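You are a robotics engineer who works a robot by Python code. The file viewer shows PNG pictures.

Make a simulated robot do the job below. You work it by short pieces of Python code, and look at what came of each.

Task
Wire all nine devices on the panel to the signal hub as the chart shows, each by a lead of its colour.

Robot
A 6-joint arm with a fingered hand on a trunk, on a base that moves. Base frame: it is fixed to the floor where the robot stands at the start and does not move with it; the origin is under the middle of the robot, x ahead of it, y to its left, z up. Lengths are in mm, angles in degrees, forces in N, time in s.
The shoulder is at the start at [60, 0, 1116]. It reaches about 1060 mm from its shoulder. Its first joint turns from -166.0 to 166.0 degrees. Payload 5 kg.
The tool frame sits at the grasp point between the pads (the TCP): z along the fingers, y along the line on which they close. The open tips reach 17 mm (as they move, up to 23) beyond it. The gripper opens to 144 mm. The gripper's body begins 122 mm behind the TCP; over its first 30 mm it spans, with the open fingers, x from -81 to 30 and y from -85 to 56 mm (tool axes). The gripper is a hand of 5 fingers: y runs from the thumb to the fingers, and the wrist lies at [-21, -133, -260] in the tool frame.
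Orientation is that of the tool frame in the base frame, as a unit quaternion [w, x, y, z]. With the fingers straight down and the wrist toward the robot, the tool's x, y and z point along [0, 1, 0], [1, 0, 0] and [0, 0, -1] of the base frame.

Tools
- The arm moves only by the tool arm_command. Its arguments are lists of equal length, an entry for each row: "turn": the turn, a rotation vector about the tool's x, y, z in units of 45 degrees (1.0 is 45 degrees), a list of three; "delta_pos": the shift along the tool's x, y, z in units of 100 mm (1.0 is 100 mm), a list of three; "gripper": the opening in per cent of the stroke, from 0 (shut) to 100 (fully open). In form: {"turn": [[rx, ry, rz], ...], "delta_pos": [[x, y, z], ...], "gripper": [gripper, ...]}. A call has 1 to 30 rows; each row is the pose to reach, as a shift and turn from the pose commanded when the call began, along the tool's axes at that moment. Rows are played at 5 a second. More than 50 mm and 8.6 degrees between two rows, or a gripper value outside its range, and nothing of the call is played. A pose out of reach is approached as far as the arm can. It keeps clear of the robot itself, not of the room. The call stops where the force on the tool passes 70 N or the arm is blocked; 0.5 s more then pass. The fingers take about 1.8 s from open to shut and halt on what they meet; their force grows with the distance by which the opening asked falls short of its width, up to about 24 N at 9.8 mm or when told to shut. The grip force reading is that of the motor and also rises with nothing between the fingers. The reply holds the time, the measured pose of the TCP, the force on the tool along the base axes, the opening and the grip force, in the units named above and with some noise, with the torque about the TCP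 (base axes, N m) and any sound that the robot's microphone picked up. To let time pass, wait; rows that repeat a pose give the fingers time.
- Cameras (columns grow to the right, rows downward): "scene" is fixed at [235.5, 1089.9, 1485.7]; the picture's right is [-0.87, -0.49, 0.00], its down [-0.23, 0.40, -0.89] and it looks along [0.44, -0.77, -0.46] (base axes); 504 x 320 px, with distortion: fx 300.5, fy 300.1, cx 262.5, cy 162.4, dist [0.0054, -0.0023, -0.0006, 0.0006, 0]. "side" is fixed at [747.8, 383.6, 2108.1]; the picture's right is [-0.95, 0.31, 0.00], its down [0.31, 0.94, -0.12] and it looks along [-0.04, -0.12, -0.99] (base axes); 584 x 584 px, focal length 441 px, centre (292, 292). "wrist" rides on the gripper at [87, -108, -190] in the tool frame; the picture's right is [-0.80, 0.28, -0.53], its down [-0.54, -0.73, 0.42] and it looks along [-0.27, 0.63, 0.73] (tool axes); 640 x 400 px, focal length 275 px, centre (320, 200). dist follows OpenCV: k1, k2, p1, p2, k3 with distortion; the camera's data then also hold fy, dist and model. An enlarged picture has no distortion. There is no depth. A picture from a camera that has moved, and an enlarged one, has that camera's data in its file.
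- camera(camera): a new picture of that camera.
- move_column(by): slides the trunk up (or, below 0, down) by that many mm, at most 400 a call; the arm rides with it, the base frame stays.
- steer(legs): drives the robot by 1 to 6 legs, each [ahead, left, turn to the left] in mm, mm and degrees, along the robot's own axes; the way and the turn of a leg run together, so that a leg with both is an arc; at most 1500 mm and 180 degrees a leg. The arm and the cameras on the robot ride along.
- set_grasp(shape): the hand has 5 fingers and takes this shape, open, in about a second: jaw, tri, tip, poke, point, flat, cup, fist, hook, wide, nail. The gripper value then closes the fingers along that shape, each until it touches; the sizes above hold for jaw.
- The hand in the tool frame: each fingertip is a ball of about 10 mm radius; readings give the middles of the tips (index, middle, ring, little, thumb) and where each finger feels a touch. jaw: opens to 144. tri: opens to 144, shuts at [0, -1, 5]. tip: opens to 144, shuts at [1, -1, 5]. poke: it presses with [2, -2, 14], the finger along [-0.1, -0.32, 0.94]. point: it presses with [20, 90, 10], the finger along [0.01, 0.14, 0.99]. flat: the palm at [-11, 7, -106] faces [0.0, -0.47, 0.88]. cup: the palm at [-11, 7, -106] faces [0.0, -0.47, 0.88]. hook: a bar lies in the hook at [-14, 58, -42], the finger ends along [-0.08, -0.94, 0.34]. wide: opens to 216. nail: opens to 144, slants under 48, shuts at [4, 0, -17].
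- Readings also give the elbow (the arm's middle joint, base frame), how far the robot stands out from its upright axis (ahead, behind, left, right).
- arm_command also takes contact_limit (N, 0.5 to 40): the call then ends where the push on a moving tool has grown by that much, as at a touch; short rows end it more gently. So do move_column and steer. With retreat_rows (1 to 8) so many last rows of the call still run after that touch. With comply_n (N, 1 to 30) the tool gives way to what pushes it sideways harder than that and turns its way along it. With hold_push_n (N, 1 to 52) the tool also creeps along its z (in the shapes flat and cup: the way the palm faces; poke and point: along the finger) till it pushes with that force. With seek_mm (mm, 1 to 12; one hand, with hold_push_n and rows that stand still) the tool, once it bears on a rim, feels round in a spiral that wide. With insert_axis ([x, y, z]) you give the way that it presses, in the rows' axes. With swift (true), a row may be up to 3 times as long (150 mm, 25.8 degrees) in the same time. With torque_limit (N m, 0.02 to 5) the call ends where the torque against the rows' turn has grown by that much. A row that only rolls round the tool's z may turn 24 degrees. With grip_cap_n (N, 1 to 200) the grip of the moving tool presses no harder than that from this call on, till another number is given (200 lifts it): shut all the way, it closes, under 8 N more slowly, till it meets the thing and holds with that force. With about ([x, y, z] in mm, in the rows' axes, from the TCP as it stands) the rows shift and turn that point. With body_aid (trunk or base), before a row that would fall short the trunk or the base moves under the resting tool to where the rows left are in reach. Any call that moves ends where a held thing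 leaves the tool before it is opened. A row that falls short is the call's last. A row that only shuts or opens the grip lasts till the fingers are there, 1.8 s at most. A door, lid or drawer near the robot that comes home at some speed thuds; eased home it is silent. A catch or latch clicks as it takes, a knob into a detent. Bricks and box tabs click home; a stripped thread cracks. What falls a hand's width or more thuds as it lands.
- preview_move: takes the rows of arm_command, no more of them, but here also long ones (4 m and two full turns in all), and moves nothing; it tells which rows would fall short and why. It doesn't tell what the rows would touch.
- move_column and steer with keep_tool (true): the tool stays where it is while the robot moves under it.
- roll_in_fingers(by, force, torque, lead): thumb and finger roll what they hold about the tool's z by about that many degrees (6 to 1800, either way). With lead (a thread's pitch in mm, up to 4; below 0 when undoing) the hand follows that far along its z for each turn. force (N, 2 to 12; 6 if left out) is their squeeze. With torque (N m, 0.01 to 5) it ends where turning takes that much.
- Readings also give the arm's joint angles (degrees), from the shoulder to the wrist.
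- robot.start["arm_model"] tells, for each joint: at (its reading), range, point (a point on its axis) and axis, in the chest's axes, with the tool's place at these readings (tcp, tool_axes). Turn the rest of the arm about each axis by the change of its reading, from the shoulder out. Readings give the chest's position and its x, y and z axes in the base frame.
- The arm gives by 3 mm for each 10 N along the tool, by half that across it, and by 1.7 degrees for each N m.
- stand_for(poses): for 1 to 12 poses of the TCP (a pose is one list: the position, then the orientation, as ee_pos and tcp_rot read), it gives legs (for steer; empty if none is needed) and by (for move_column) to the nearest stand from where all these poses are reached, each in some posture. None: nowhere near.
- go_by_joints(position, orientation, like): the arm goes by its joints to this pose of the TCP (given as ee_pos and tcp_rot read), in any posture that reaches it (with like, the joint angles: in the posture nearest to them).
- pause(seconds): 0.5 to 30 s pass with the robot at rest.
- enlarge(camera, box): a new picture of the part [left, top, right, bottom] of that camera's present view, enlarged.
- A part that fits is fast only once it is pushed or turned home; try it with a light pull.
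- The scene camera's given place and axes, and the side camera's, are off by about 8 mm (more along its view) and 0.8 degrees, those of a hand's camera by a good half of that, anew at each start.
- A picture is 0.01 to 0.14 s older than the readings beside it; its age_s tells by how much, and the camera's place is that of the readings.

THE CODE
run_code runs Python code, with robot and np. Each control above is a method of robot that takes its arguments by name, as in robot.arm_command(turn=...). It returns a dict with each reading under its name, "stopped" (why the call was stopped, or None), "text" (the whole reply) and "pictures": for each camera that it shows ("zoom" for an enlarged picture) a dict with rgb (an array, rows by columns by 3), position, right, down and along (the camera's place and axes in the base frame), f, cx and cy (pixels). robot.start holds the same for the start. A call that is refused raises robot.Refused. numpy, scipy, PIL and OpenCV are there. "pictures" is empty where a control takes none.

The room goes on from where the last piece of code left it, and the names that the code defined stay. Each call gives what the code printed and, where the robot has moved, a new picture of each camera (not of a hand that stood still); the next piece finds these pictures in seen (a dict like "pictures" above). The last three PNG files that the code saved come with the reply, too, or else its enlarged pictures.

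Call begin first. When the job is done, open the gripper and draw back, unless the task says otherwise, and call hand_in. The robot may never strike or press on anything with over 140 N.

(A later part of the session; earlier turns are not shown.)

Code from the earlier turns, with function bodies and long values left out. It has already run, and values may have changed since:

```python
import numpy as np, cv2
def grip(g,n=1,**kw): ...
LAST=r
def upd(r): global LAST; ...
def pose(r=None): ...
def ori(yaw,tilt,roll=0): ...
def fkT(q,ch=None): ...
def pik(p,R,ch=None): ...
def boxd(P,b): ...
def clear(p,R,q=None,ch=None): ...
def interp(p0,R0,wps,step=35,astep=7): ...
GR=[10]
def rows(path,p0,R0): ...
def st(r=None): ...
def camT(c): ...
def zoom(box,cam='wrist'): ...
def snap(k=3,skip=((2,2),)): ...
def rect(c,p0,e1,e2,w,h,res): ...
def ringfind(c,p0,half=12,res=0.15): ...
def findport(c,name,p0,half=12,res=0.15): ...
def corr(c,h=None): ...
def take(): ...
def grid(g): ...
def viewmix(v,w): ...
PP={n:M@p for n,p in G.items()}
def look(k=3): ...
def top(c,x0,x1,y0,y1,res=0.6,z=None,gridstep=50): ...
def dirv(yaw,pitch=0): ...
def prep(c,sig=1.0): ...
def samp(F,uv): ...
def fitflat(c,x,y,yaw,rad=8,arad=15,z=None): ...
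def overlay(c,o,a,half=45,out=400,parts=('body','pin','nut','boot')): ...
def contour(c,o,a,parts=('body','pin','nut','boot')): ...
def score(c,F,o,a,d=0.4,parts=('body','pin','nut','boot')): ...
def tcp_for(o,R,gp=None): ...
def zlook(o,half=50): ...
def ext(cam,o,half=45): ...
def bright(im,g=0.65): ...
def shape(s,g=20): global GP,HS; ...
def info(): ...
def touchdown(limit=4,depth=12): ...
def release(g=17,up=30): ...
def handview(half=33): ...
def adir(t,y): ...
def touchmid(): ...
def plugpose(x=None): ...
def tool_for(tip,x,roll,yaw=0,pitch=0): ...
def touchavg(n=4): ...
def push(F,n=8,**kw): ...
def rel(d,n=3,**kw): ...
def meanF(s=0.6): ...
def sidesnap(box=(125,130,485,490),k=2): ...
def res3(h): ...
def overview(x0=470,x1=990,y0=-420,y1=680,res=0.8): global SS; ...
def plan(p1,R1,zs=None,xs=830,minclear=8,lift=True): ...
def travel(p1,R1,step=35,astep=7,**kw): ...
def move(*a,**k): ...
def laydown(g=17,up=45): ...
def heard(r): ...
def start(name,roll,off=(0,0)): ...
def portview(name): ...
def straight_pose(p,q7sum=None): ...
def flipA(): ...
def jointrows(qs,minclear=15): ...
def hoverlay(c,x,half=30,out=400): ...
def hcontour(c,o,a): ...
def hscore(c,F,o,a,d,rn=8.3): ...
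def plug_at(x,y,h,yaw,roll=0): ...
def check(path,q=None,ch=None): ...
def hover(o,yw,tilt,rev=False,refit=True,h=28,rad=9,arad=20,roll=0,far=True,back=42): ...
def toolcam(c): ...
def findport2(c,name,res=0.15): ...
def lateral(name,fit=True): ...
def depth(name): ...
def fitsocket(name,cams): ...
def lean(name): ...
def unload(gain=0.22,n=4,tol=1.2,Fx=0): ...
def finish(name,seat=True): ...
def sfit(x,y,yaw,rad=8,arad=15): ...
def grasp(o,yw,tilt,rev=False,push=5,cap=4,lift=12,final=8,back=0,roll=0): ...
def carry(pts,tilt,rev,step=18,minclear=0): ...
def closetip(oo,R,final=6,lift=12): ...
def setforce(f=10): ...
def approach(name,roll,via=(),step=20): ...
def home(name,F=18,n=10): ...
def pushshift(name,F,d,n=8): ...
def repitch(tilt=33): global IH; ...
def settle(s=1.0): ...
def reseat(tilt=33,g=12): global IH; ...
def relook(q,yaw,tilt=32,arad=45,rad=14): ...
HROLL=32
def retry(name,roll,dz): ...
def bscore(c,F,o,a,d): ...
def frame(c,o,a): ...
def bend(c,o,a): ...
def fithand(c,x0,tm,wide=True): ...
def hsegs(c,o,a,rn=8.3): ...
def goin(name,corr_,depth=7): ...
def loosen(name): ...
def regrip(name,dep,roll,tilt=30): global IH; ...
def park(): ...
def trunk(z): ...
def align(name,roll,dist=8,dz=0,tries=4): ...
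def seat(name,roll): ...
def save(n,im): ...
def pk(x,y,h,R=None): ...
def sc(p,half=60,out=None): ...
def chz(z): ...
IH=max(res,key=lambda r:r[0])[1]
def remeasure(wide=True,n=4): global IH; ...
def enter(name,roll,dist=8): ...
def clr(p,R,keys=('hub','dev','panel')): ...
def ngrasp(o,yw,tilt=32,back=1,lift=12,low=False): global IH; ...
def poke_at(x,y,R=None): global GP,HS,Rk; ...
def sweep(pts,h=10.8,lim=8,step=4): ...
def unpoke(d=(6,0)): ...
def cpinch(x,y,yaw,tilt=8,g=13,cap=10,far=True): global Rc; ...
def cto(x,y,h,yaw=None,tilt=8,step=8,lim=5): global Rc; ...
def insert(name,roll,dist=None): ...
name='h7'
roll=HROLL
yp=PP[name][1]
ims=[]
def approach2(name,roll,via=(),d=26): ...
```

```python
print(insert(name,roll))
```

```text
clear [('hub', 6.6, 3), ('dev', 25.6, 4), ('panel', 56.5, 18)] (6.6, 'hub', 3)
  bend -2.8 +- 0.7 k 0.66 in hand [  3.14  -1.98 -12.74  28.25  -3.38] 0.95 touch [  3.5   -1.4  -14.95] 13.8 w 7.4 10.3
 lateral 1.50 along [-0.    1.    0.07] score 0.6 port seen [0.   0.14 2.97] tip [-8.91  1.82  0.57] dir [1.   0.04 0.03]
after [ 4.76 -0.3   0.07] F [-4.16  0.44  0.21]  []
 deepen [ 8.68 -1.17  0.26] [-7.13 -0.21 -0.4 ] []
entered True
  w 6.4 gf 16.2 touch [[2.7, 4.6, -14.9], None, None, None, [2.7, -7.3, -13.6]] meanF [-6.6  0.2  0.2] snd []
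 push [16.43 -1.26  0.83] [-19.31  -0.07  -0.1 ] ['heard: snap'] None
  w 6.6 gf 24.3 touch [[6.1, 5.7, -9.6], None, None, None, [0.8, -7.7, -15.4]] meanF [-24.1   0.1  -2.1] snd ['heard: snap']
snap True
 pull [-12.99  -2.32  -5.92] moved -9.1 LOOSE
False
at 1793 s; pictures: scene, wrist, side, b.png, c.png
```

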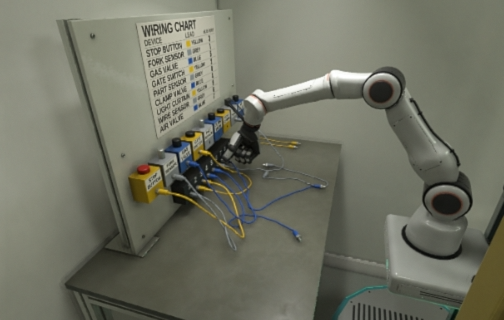

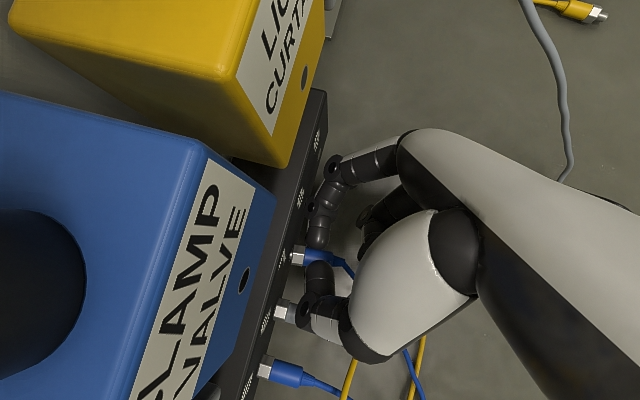

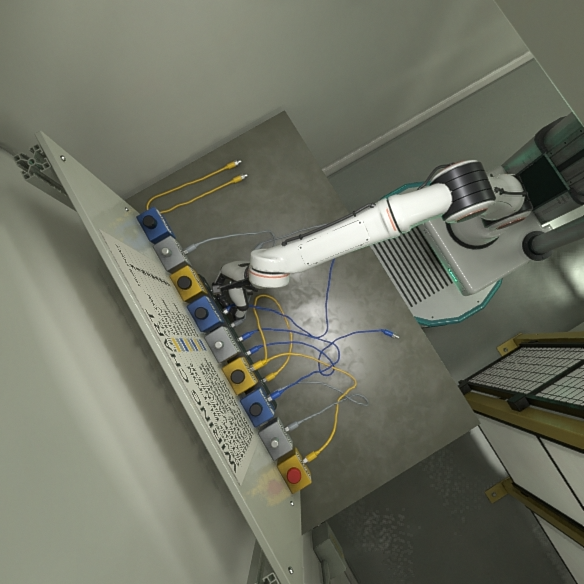

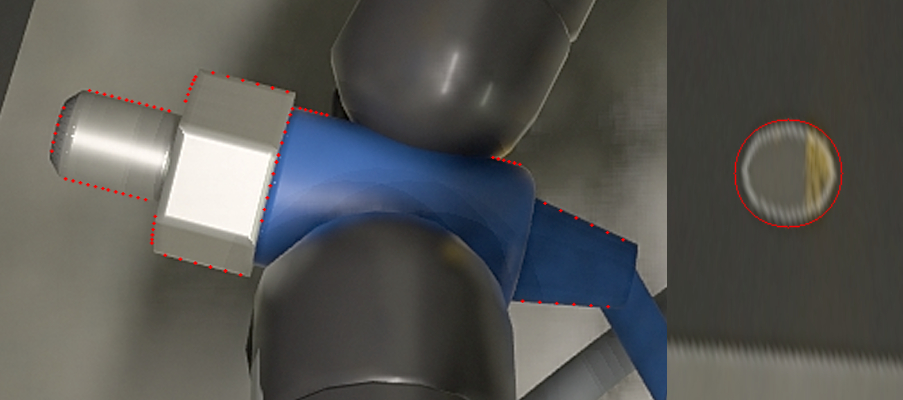

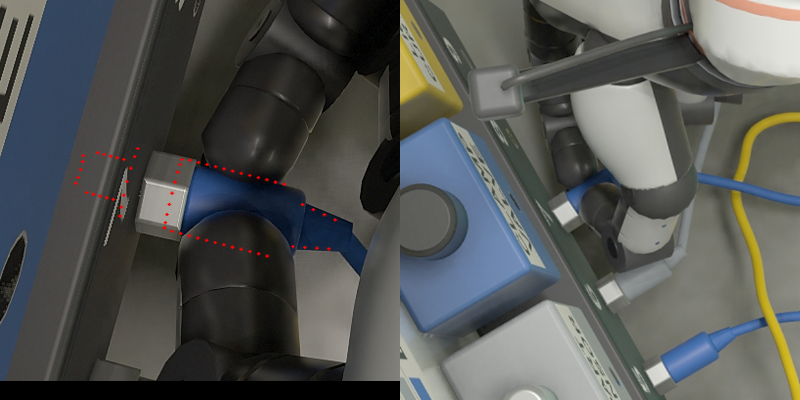

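```python
info(); print(LAST['fingertips'])
upd(grip(0,1,grip_cap_n=8)); settle(0.5); info()
GR[0]=14; upd(grip(14,3)); settle(0.6); info(); print(LAST['fingertips'], depth(name))
save('c',portview(name))
```

```text
w 5.6 gf 24.7 touch [[20.0, 2.0, -7.5], None, None, None, [7.9, -9.6, -11.7]] meanF [-13.   -2.3  -5.9] snd []
[[15.4, 10.3, -14.7], [-11.5, -2.3, -83.9], [-35.9, -6.2, -93.2], [-53.7, -7.9, -101.2], [4.7, -16.7, -16.8]]
  w 6.4 gf 8.0 touch [[5.4, 5.2, -13.2], None, None, None, [0.5, -7.9, -16.0]] meanF [-1.7 -1.8  0.5] snd []
  w 20.4 gf 0.1 touch None meanF [-0.4  0.2  0.1] snd []
[[4.6, 20.9, -16.4], [-12.2, -5.5, -67.5], [-34.6, -10.8, -77.7], [-50.6, -11.6, -86.7], [2.9, -21.7, -17.6]] [13.55  0.53  1.6 ]
at 1796 s; pictures: scene, wrist, side, c.png
```

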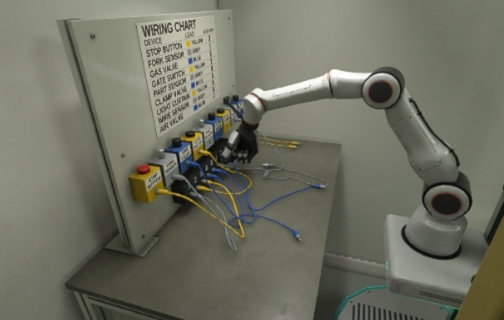

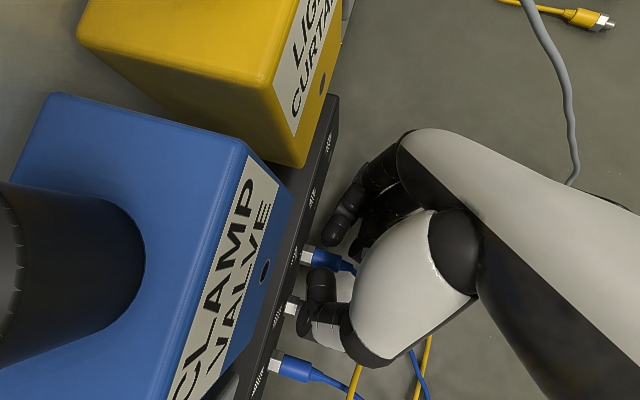

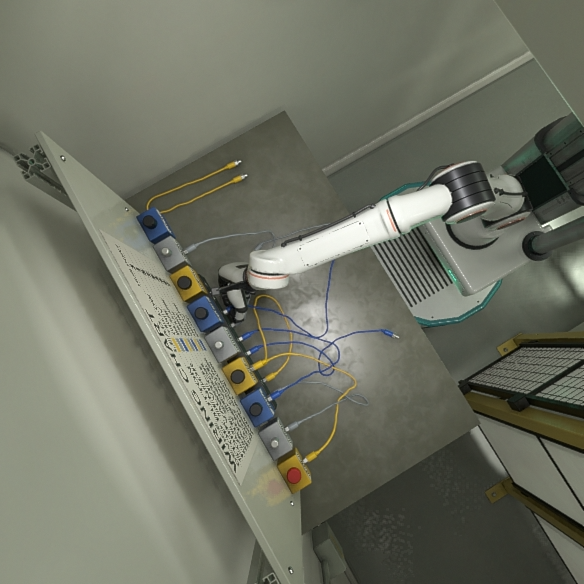

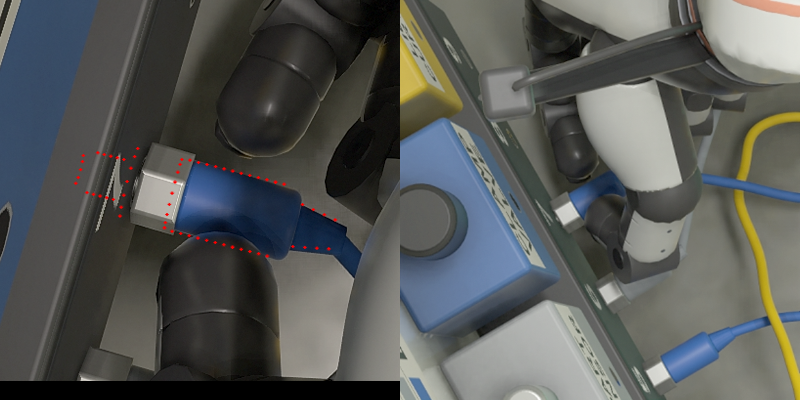

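```python
regrip(name,11,roll)
print(finish(name,seat=False))
```

```text
regrip at [11.59  0.1  -0.06] None
 unloaded [-0.47  0.15  0.59]
  w 7.6 gf 12.3 touch [[5.9, 5.5, -14.1], None, None, None, [3.0, -8.1, -17.0]] meanF [-0.9  0.1  0.3] snd []
 pull [ 5.37 -0.71  0.27] moved -1.1 FAST
True
at 1809 s; pictures: scene, wrist, side
```

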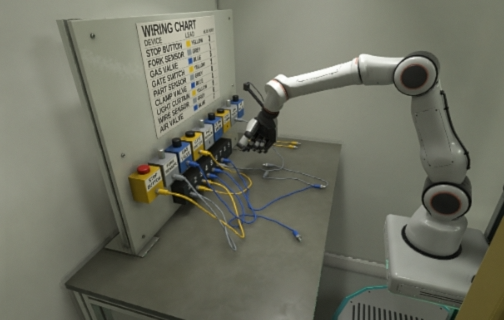

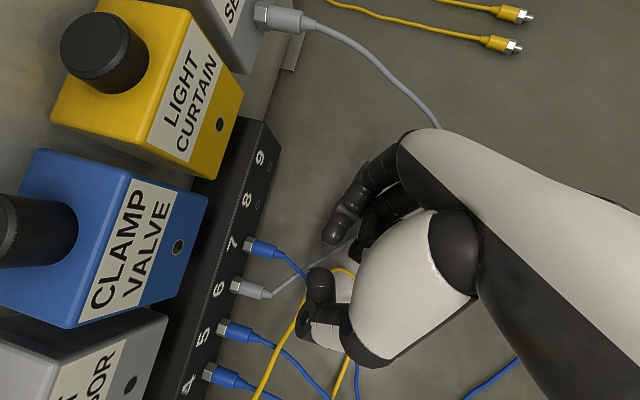

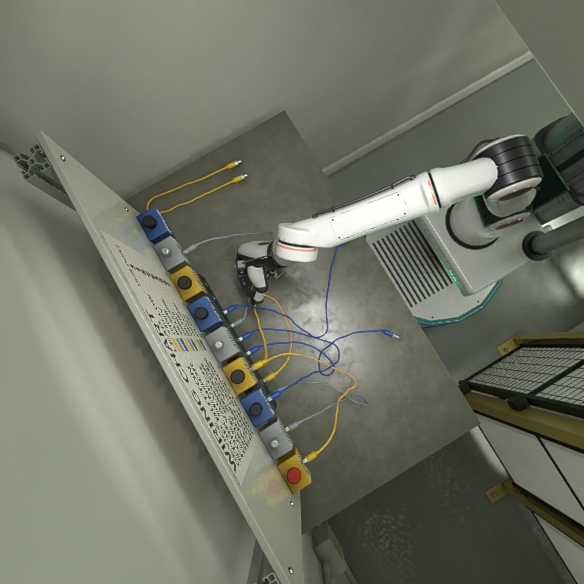

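```python
_finish=finish
def finish(name,seat=False):
    if LAST['gripper_force']>18: upd(grip(0,1,grip_cap_n=14))
    return _finish(name,seat=False)
p,R=pose(); move([(p+[-50,0,50],R)],step=25)
park(); v=look()
save('a',overview(480,1000,-400,400,0.75)); save('b',top(v,490,880,-220,130,0.45))
```

```text
at 1817 s; pictures: scene, wrist, side, a.png, b.png
```

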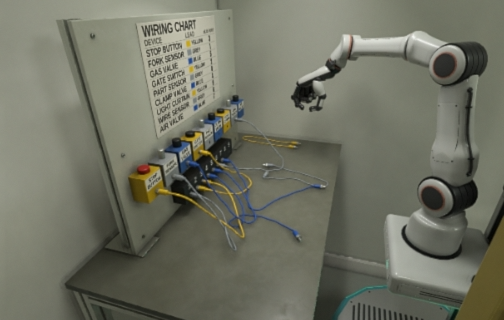

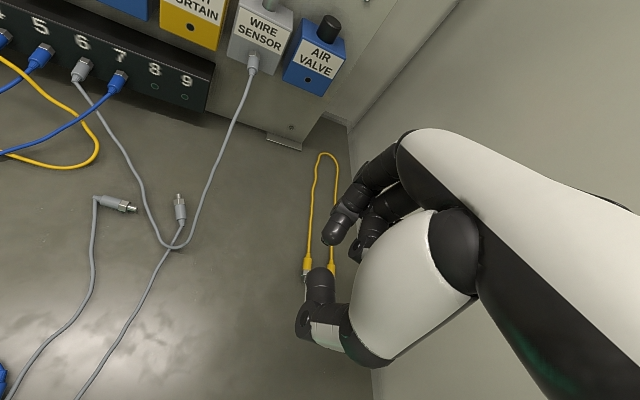

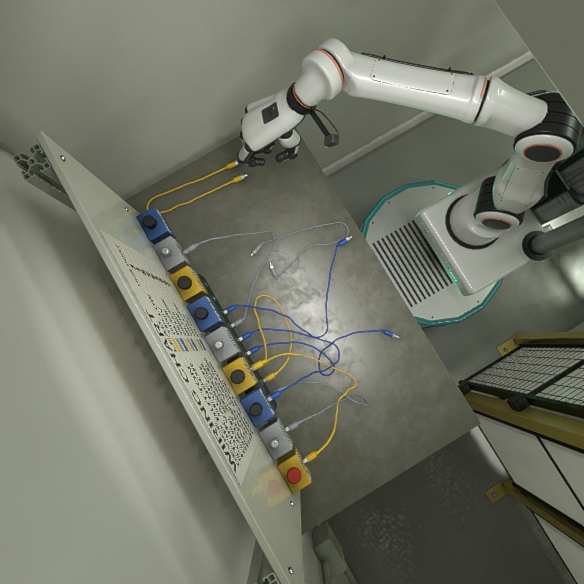

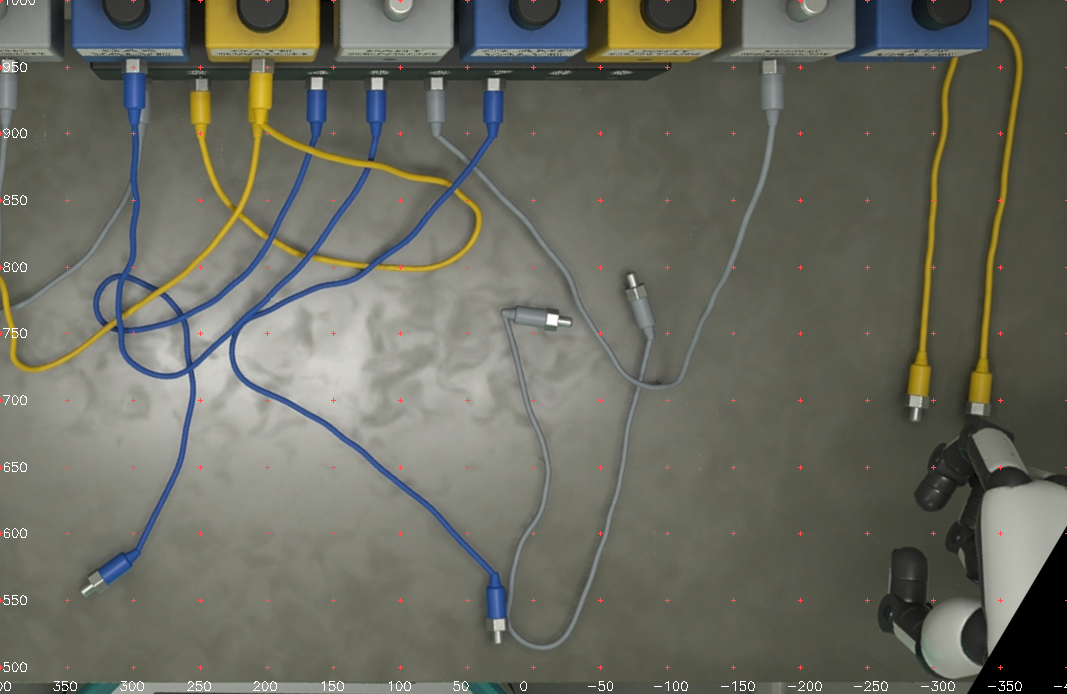

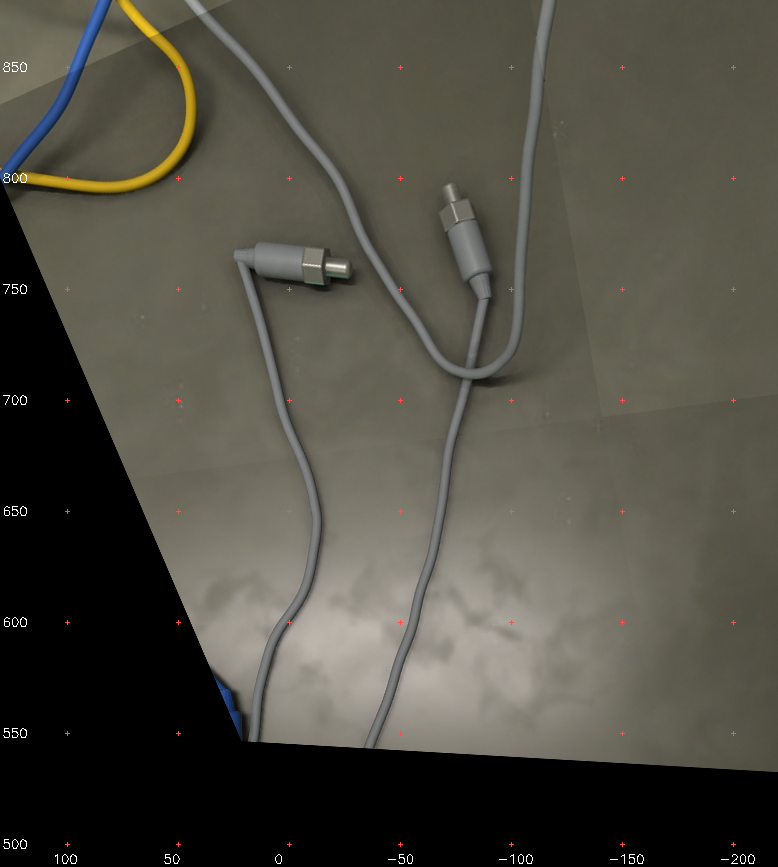

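```python
poke_at(738,-18,ori(50,8))
sweep(((755,-19),(768,-18),(776,-16)),h=12.5,step=3)
unpoke((-5,-2))
travel([690,-90,1030],ori(75,10)); v=look()
save('a',top(v,660,880,-130,130,0.4))
```

```text
ball [739.19 -17.17 870.33] 10.3
ball [774.8 -14.9 872.2] F [-0.   0.1  0.1]
at 1841 s; pictures: scene, wrist, side, a.png
```

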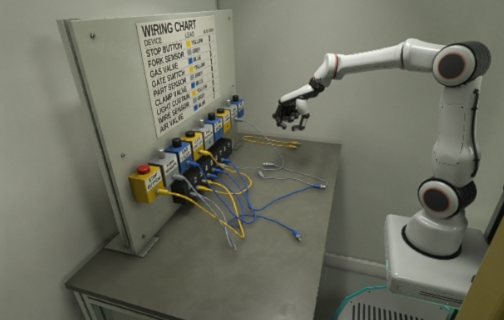

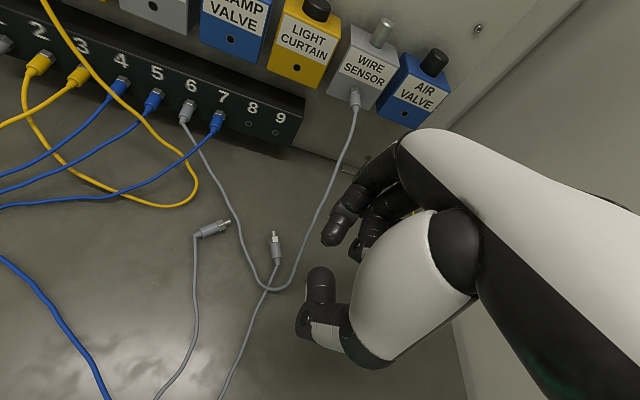

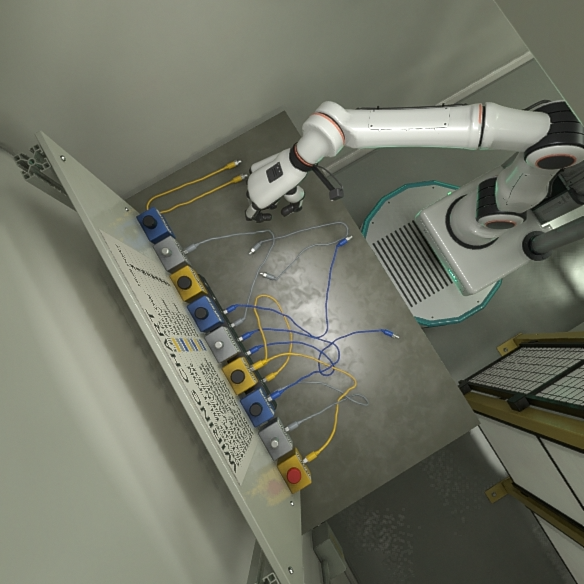

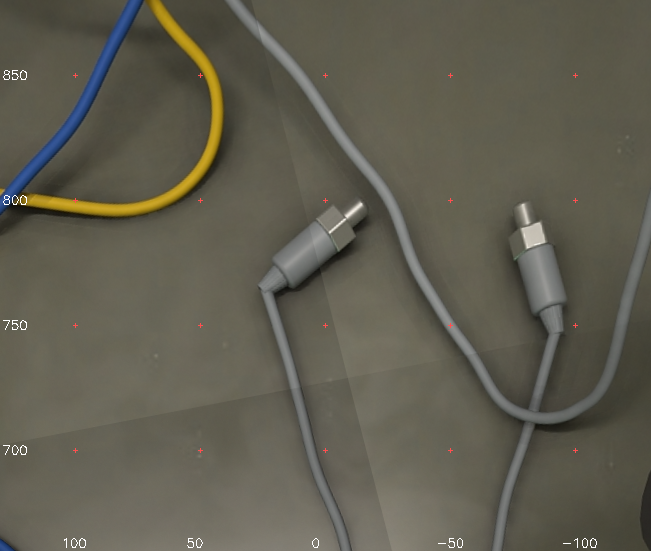

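```python
o,yw,_=fitflat(v,778,9,-50,6,15); print(o,yw)
travel([720,20,1000],ori(10,25))
o,yw,im=hover(o,yw,31,back=35,h=30)
save('b',im); st()
ok=ngrasp(o,yw+3,tilt=31,back=0.5); print(ok)
if ok:
    print(setforce()); save('a',remeasure(n=3))
```

```text
[777.91   8.88 867.5 ] -49.05751971097335
fit [778.02   8.33 867.5 ] -52.2 0.68
t 1850.1 p [759.6  30.  882.4] F [ 0.4  0.4 -0.1] w 20.3 gf 0.0 q [-7, 32, 0, 89, -73, 98, 142]
pinch centre [777.12   7.97 872.48] err [ 0.18 -0.92] [None, None, None, None, [-2.9, -18.4, -7.0]]
  w 6.3 gf 9.0 touch [[2.8, 6.3, -13.3], None, None, None, [2.5, -7.7, -15.3]] meanF [-0.3  0.  -0.2] snd []
True
9.0
  bend -3.3 +- 0.8 k 0.03 in hand [  1.91  -1.32 -12.13  29.74  -4.5 ] 0.83 touch [  2.45  -1.   -14.4 ] 13.4 w 6.3 9.8
at 1864 s; pictures: scene, wrist, side, b.png, a.png
```

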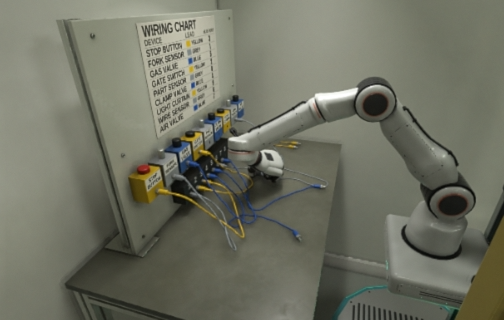

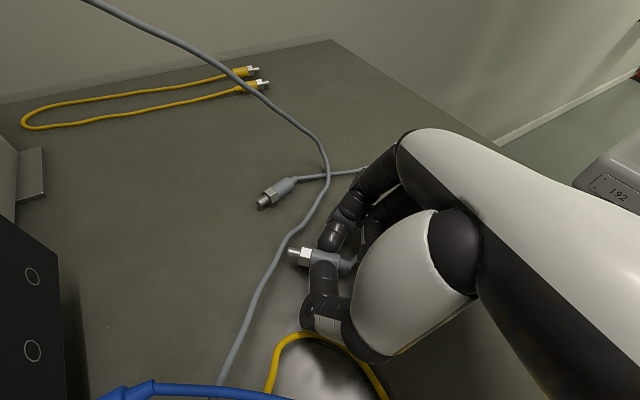

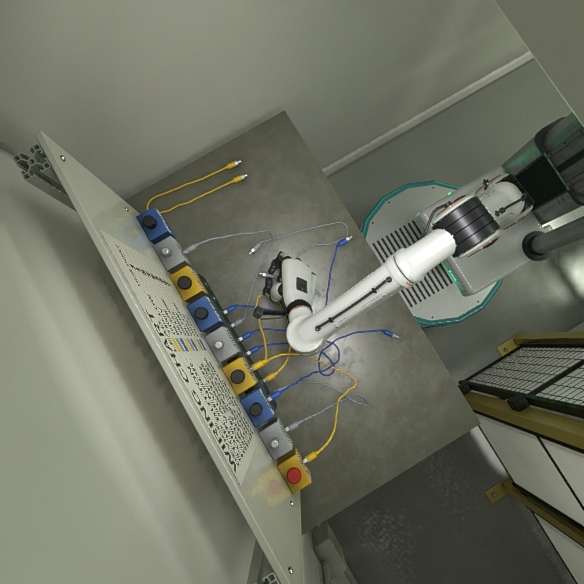

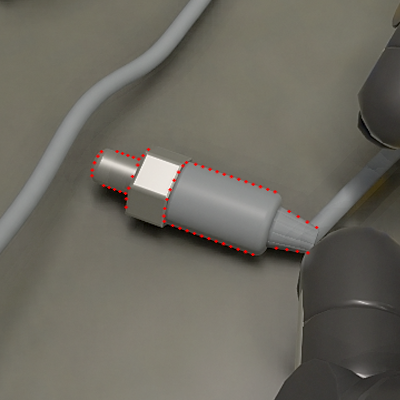

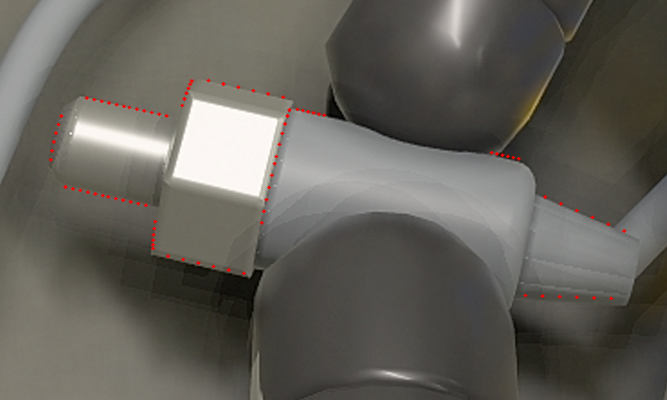

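```python
name='h8'; roll=HROLL; yp=PP[name][1]
p,R=pose()
save('a',approach2(name,roll,via=[(p+[-5,0,50],R),plug_at(775,0,130,-25,15),plug_at(810,yp-12,130,-5,roll)]))
print(insert(name,roll))
```

```text
w 5.1 gf 9.3 touch [[2.2, 6.2, -14.1], None, None, None, [1.8, -6.4, -15.6]] meanF [ 0.4 -0.2 -0.5] snd []
  bend -4.5 +- 0.7 k 0.09   bend -4.4 +- 0.7 k 0.09   bend -4.4 +- 0.7 k 0.09   bend -4.5 +- 0.7 k 0.09   bend -4.4 +- 0.7 k 0.09 in hand [  1.75  -1.49 -11.92  30.45  -3.18] 0.75 touch [  2.25  -0.55 -14.55] 12.9 w 5.1 8.9
clear [('hub', 4.1, 3), ('dev', 23.8, 4), ('panel', 59.0, 18)] (4.1, 'hub', 3)
  bend -3.7 +- 0.7 k 0.09 in hand [  1.99  -1.65 -12.19  29.48  -3.49] 0.82 touch [  2.65  -0.4  -14.2 ] 12.4 w 5.1 8.9
 lateral 2.16 along [-0.    1.    0.07] score 0.67 port seen [ 0.   -1.11  6.04] tip [-9.44  1.35  1.42] dir [ 1.   -0.01  0.02]
  bend -4.8 +- 0.7 k 0.09 in hand [  1.69  -1.41 -11.86  30.67  -2.94] 0.79 touch [  2.35  -0.35 -14.8 ] 13.3 w 5.1 8.9
 lateral 0.01 along [-0.    1.    0.08] score 0.67 port seen [ 0.   -0.81  5.45] tip [-9.24 -0.33 -0.89] dir [ 1.   -0.01 -0.01]
after [ 4.96 -0.53 -1.74] F [-0.81  0.23 -0.15] stopped []
 deepen [ 7.63  0.33 -0.85] [-6.54 -0.75  1.1 ] []
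entered True
  w 6.1 gf 16.6 touch [[3.1, 6.1, -14.3], None, None, None, [3.9, -7.4, -12.5]] meanF [-6.2  0.   0.4] snd []
 push [13.93 -1.46 -2.47] [-24.71  -0.37   0.  ] ['heard: snap'] None
  w 6.0 gf 24.3 touch [[6.5, 5.7, -9.3], None, None, None, [5.1, -7.8, -11.3]] meanF [-22.3   0.2  -0.2] snd ['heard: snap']
snap True
 pull [ 4.33 -3.31 -0.13] moved -1.7 FAST
True
at 1894 s; pictures: scene, wrist, side, a.png, b.png, c.png
```

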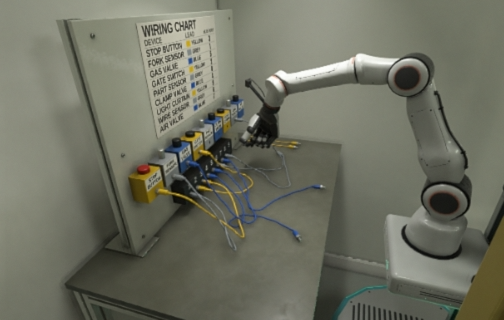

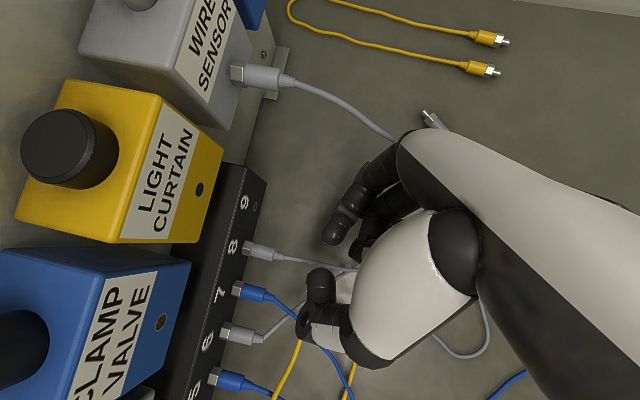

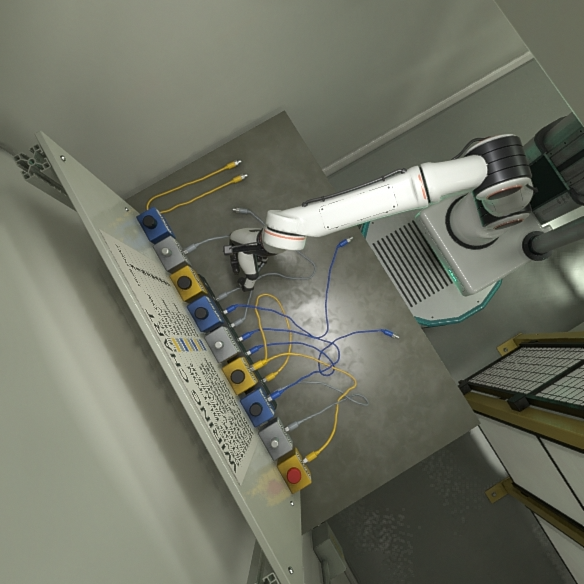

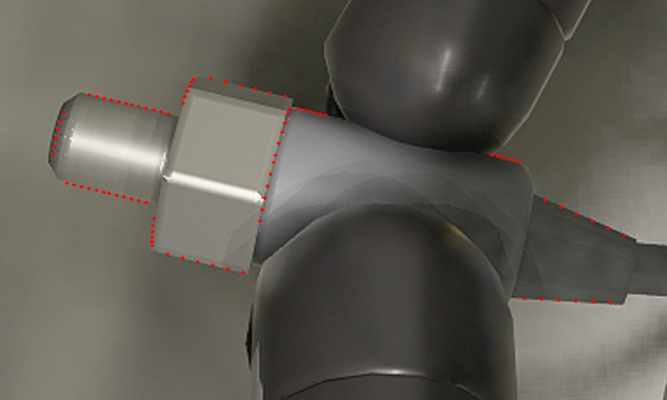

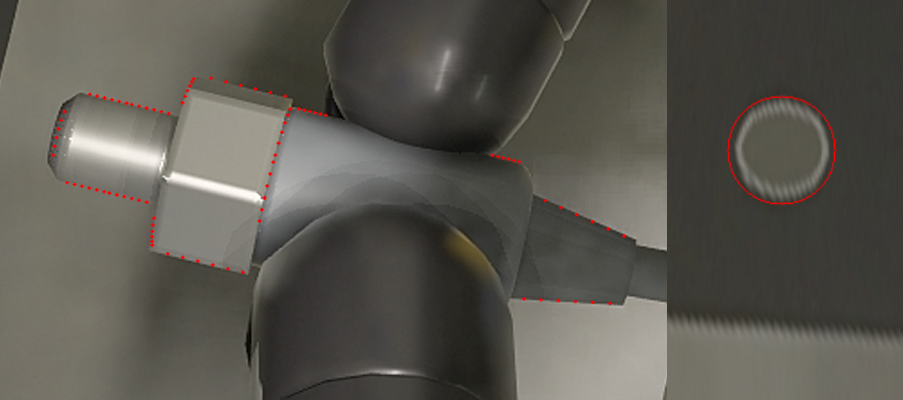

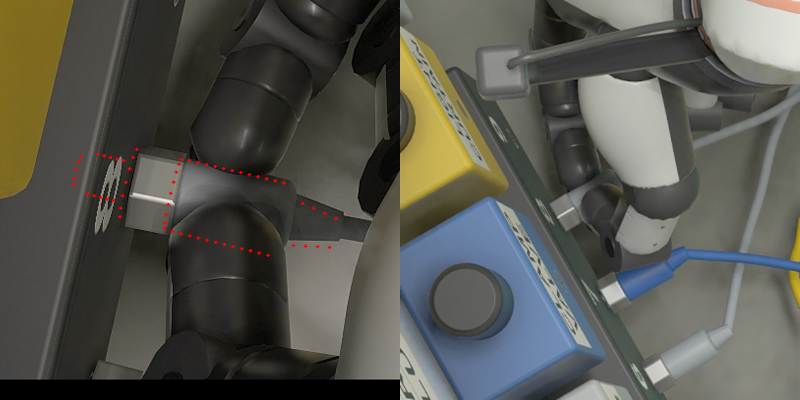

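```python
p,R=pose(); move([(p+[-50,0,50],R)],step=25)
park(); v=look()
save('a',overview(480,1000,-420,400,0.75)); save('b',top(v,560,900,-330,60,0.45))
```

```text
at 1901 s; pictures: scene, wrist, side, a.png, b.png
```

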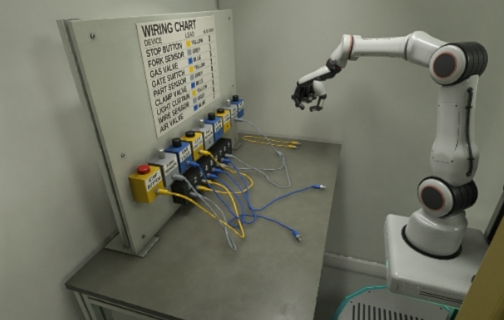

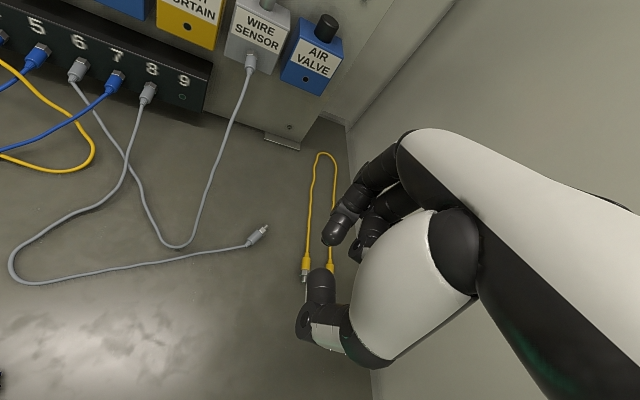

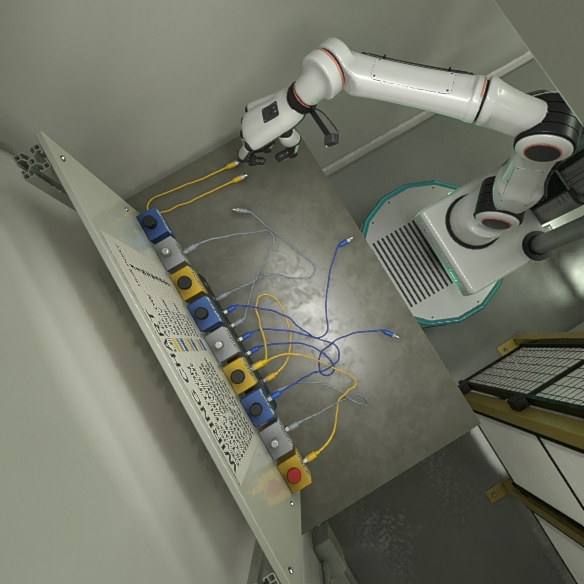

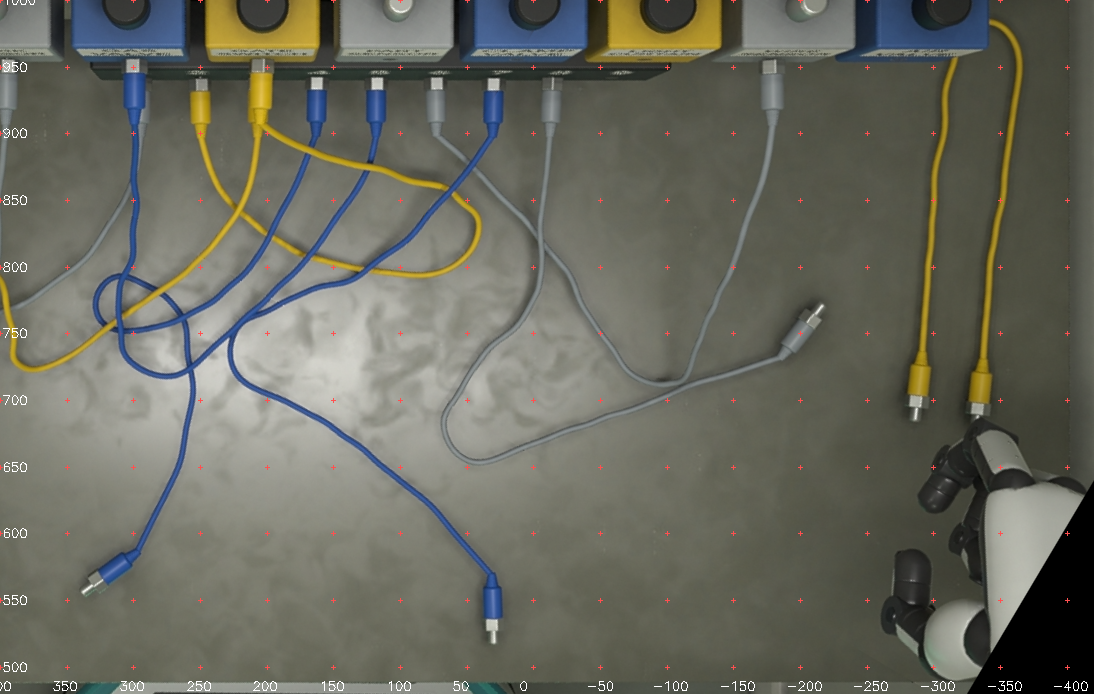

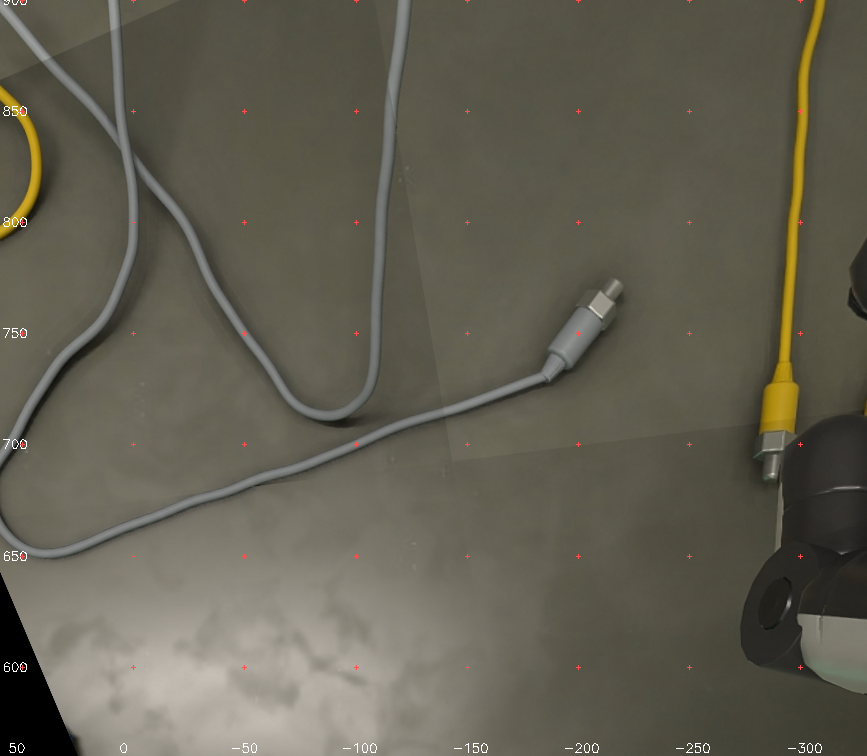

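```python
o,yw,_=fitflat(v,747,-198,-36,6,15); print(o,yw)
travel([690,-190,1020],ori(10,25))
o,yw,im=hover(o,yw,31,back=35,h=30)
save('b',im); st()
ok=ngrasp(o,yw+3,tilt=30,back=0.5); print(ok)
if ok:
    print(setforce()); save('a',remeasure(n=3))
```

```text
[ 747.45 -198.08  867.5 ] -37.223210728571104
fit [ 747.5  -199.06  867.5 ] -39.2 0.64
t 1908.9 p [ 723.7 -181.4  879.9] F [0.3 0.4 0. ] w 22.8 gf 0.1 q [16, 24, 0, 102, -76, 67, 138]
pinch centre [ 744.91 -198.68  872.26] err [-1.82 -1.22] [None, None, None, None, [-2.8, -20.7, -6.7]]
  w 6.8 gf 9.0 touch [[3.8, 5.7, -13.9], None, None, None, [2.5, -8.3, -14.8]] meanF [ 0.   0.1 -0.1] snd []
True
9.0
  bend -3.3 +- 1.2 k 0.09 in hand [  2.33  -1.63 -12.24  28.5   -2.2 ] 0.92 touch [  2.35  -1.2  -14.4 ] 14.2 w 6.8 9.2
at 1922 s; pictures: scene, wrist, side, b.png, a.png
```

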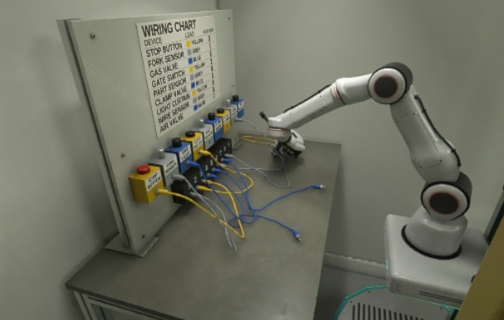

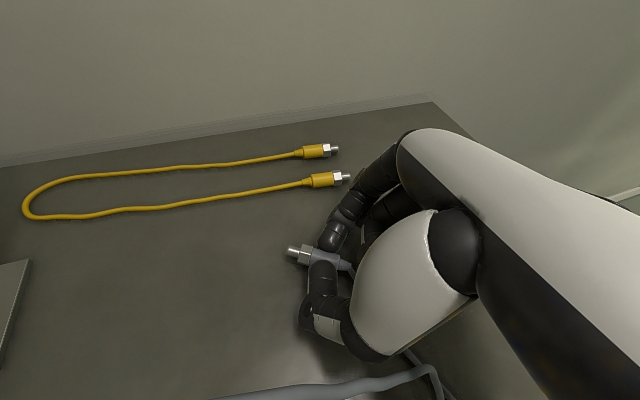

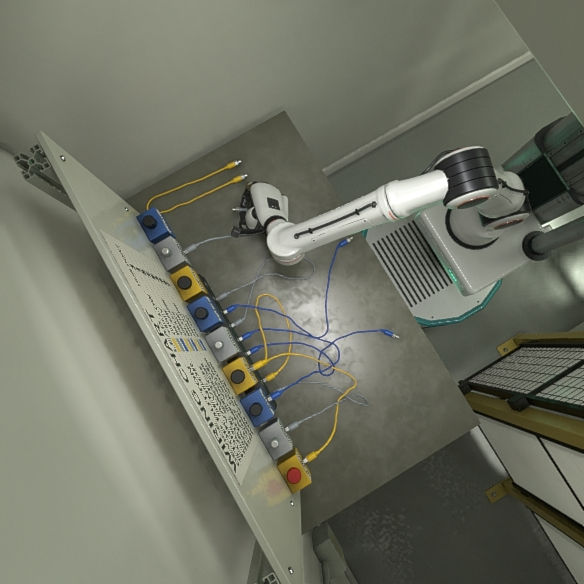

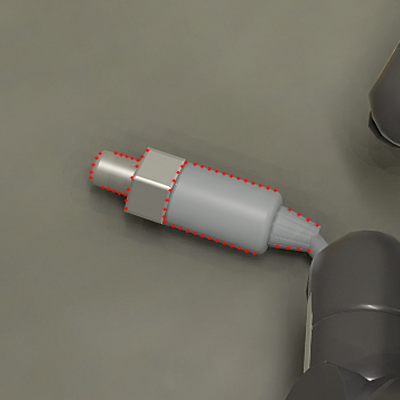

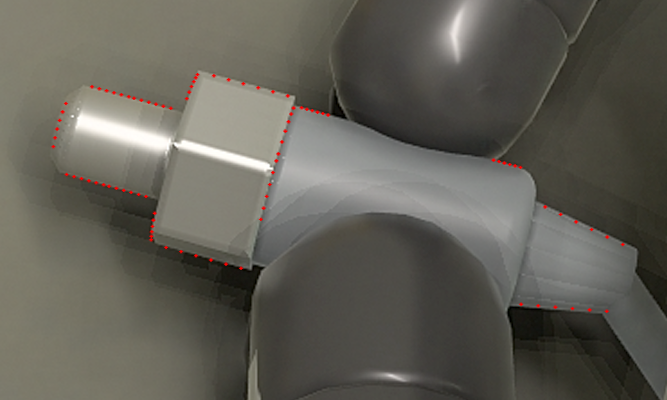

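```python
name='d5'; roll=15; yp=PP[name][1]
p,R=pose()
save('a',approach(name,roll,via=[(p+[-15,0,50],R),plug_at(690,-180,130,-20,5),plug_at(690,-60,220,-5,10),plug_at(720,90,240,0,15),plug_at(800,yp-4,215,0,15)],step=18))
print(insert(name,roll))
```

```text
bend -3.0 +- 0.7 k 0.09 in hand [  2.76  -1.63 -11.69  27.57  -1.41] 0.86 touch [  3.05  -0.4  -14.2 ] 13.0 w 5.2 8.6
clear [('hub', 55.5, 0), ('dev', 5.7, 3), ('panel', 52.8, 18)] (5.7, 'dev', 3)
  bend -3.1 +- 0.8 k 0.09 in hand [  2.91  -1.81 -12.05  27.54  -1.39] 0.9 touch [  2.95  -0.05 -14.6 ] 12.3 w 5.2 8.3
 lateral -0.95 along [ 0.    0.98 -0.22] score 0.89 port seen [0.   1.46 4.23] tip [-7.53 -0.3   0.69] dir [ 1. -0.  0.]
after [ 5.1  -0.14  0.25] F [-1.01 -1.    0.25] stopped []
 deepen [7.03 0.59 1.24] [-7.79 -0.87  0.4 ] []
entered True
  w 5.7 gf 15.9 touch [[3.4, 6.1, -12.7], None, None, None, [2.3, -7.1, -15.4]] meanF [-5.6 -1.1 -0.1] snd []
 push [13.77 -0.02  0.07] [-23.03  -1.06  -0.4 ] ['heard: snap'] None
  w 5.5 gf 23.8 touch [[5.1, 6.8, -10.5], None, None, None, [3.3, -6.3, -13.1]] meanF [-18.9  -1.9  -0.3] snd ['heard: snap']
snap True
 pull [ 3.65 -2.46 -1.35] moved -1.9 FAST
True
at 1952 s; pictures: scene, wrist, side, a.png, b.png, c.png
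```

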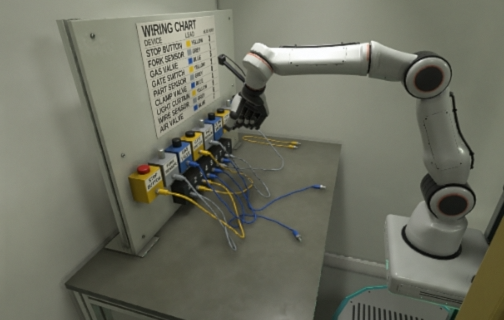

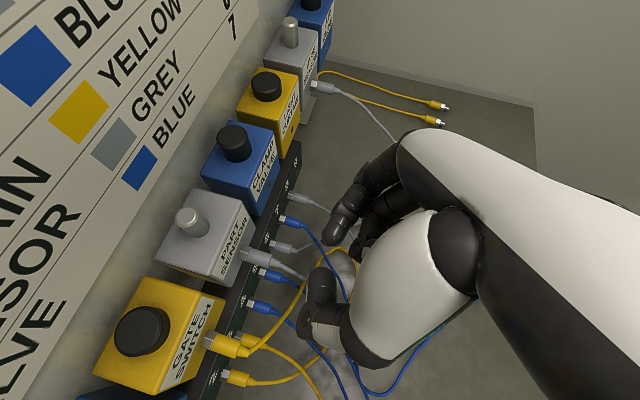

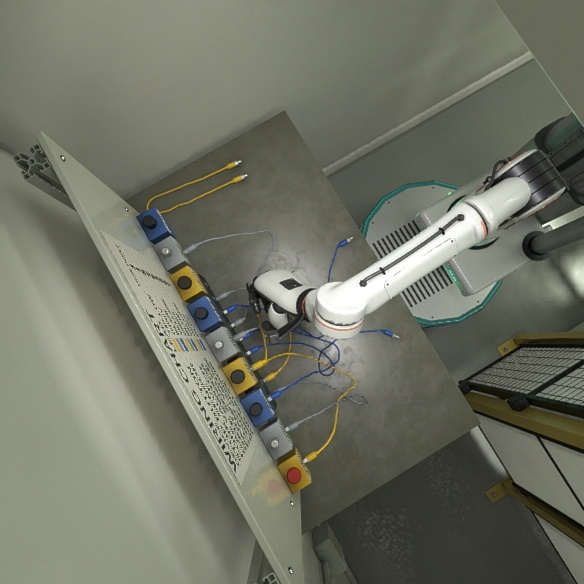

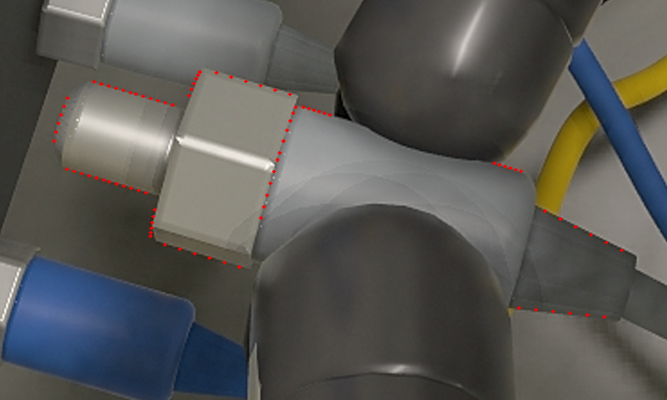

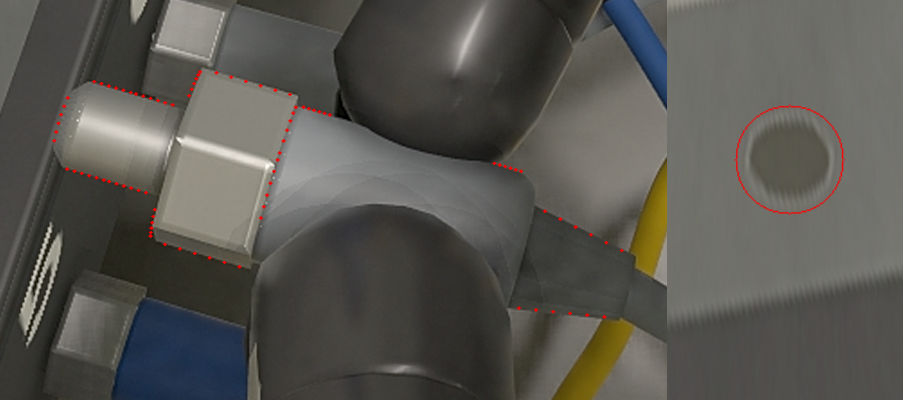

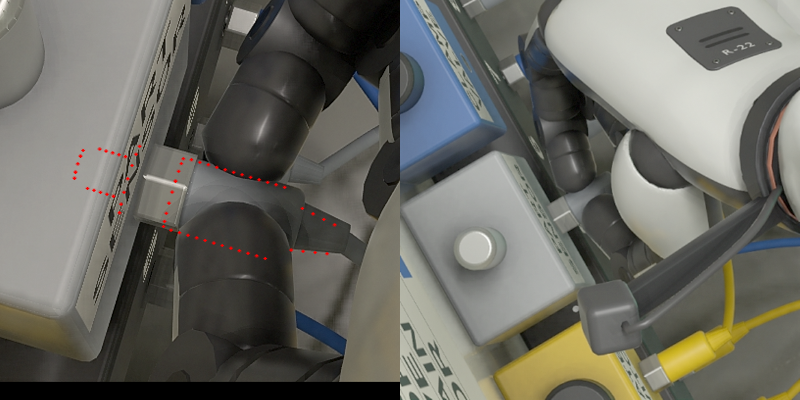

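```python
p,R=pose(); move([(p+[-70,0,20],R)],step=25)
park(); save('a',overview(480,1000,-420,400,0.75))
travel([620,-230,1010],ori(20,20)); v=look(); save('b',top(v,600,1000,-420,-150,0.5))
```

```text
at 1961 s; pictures: scene, wrist, side, a.png, b.png
```

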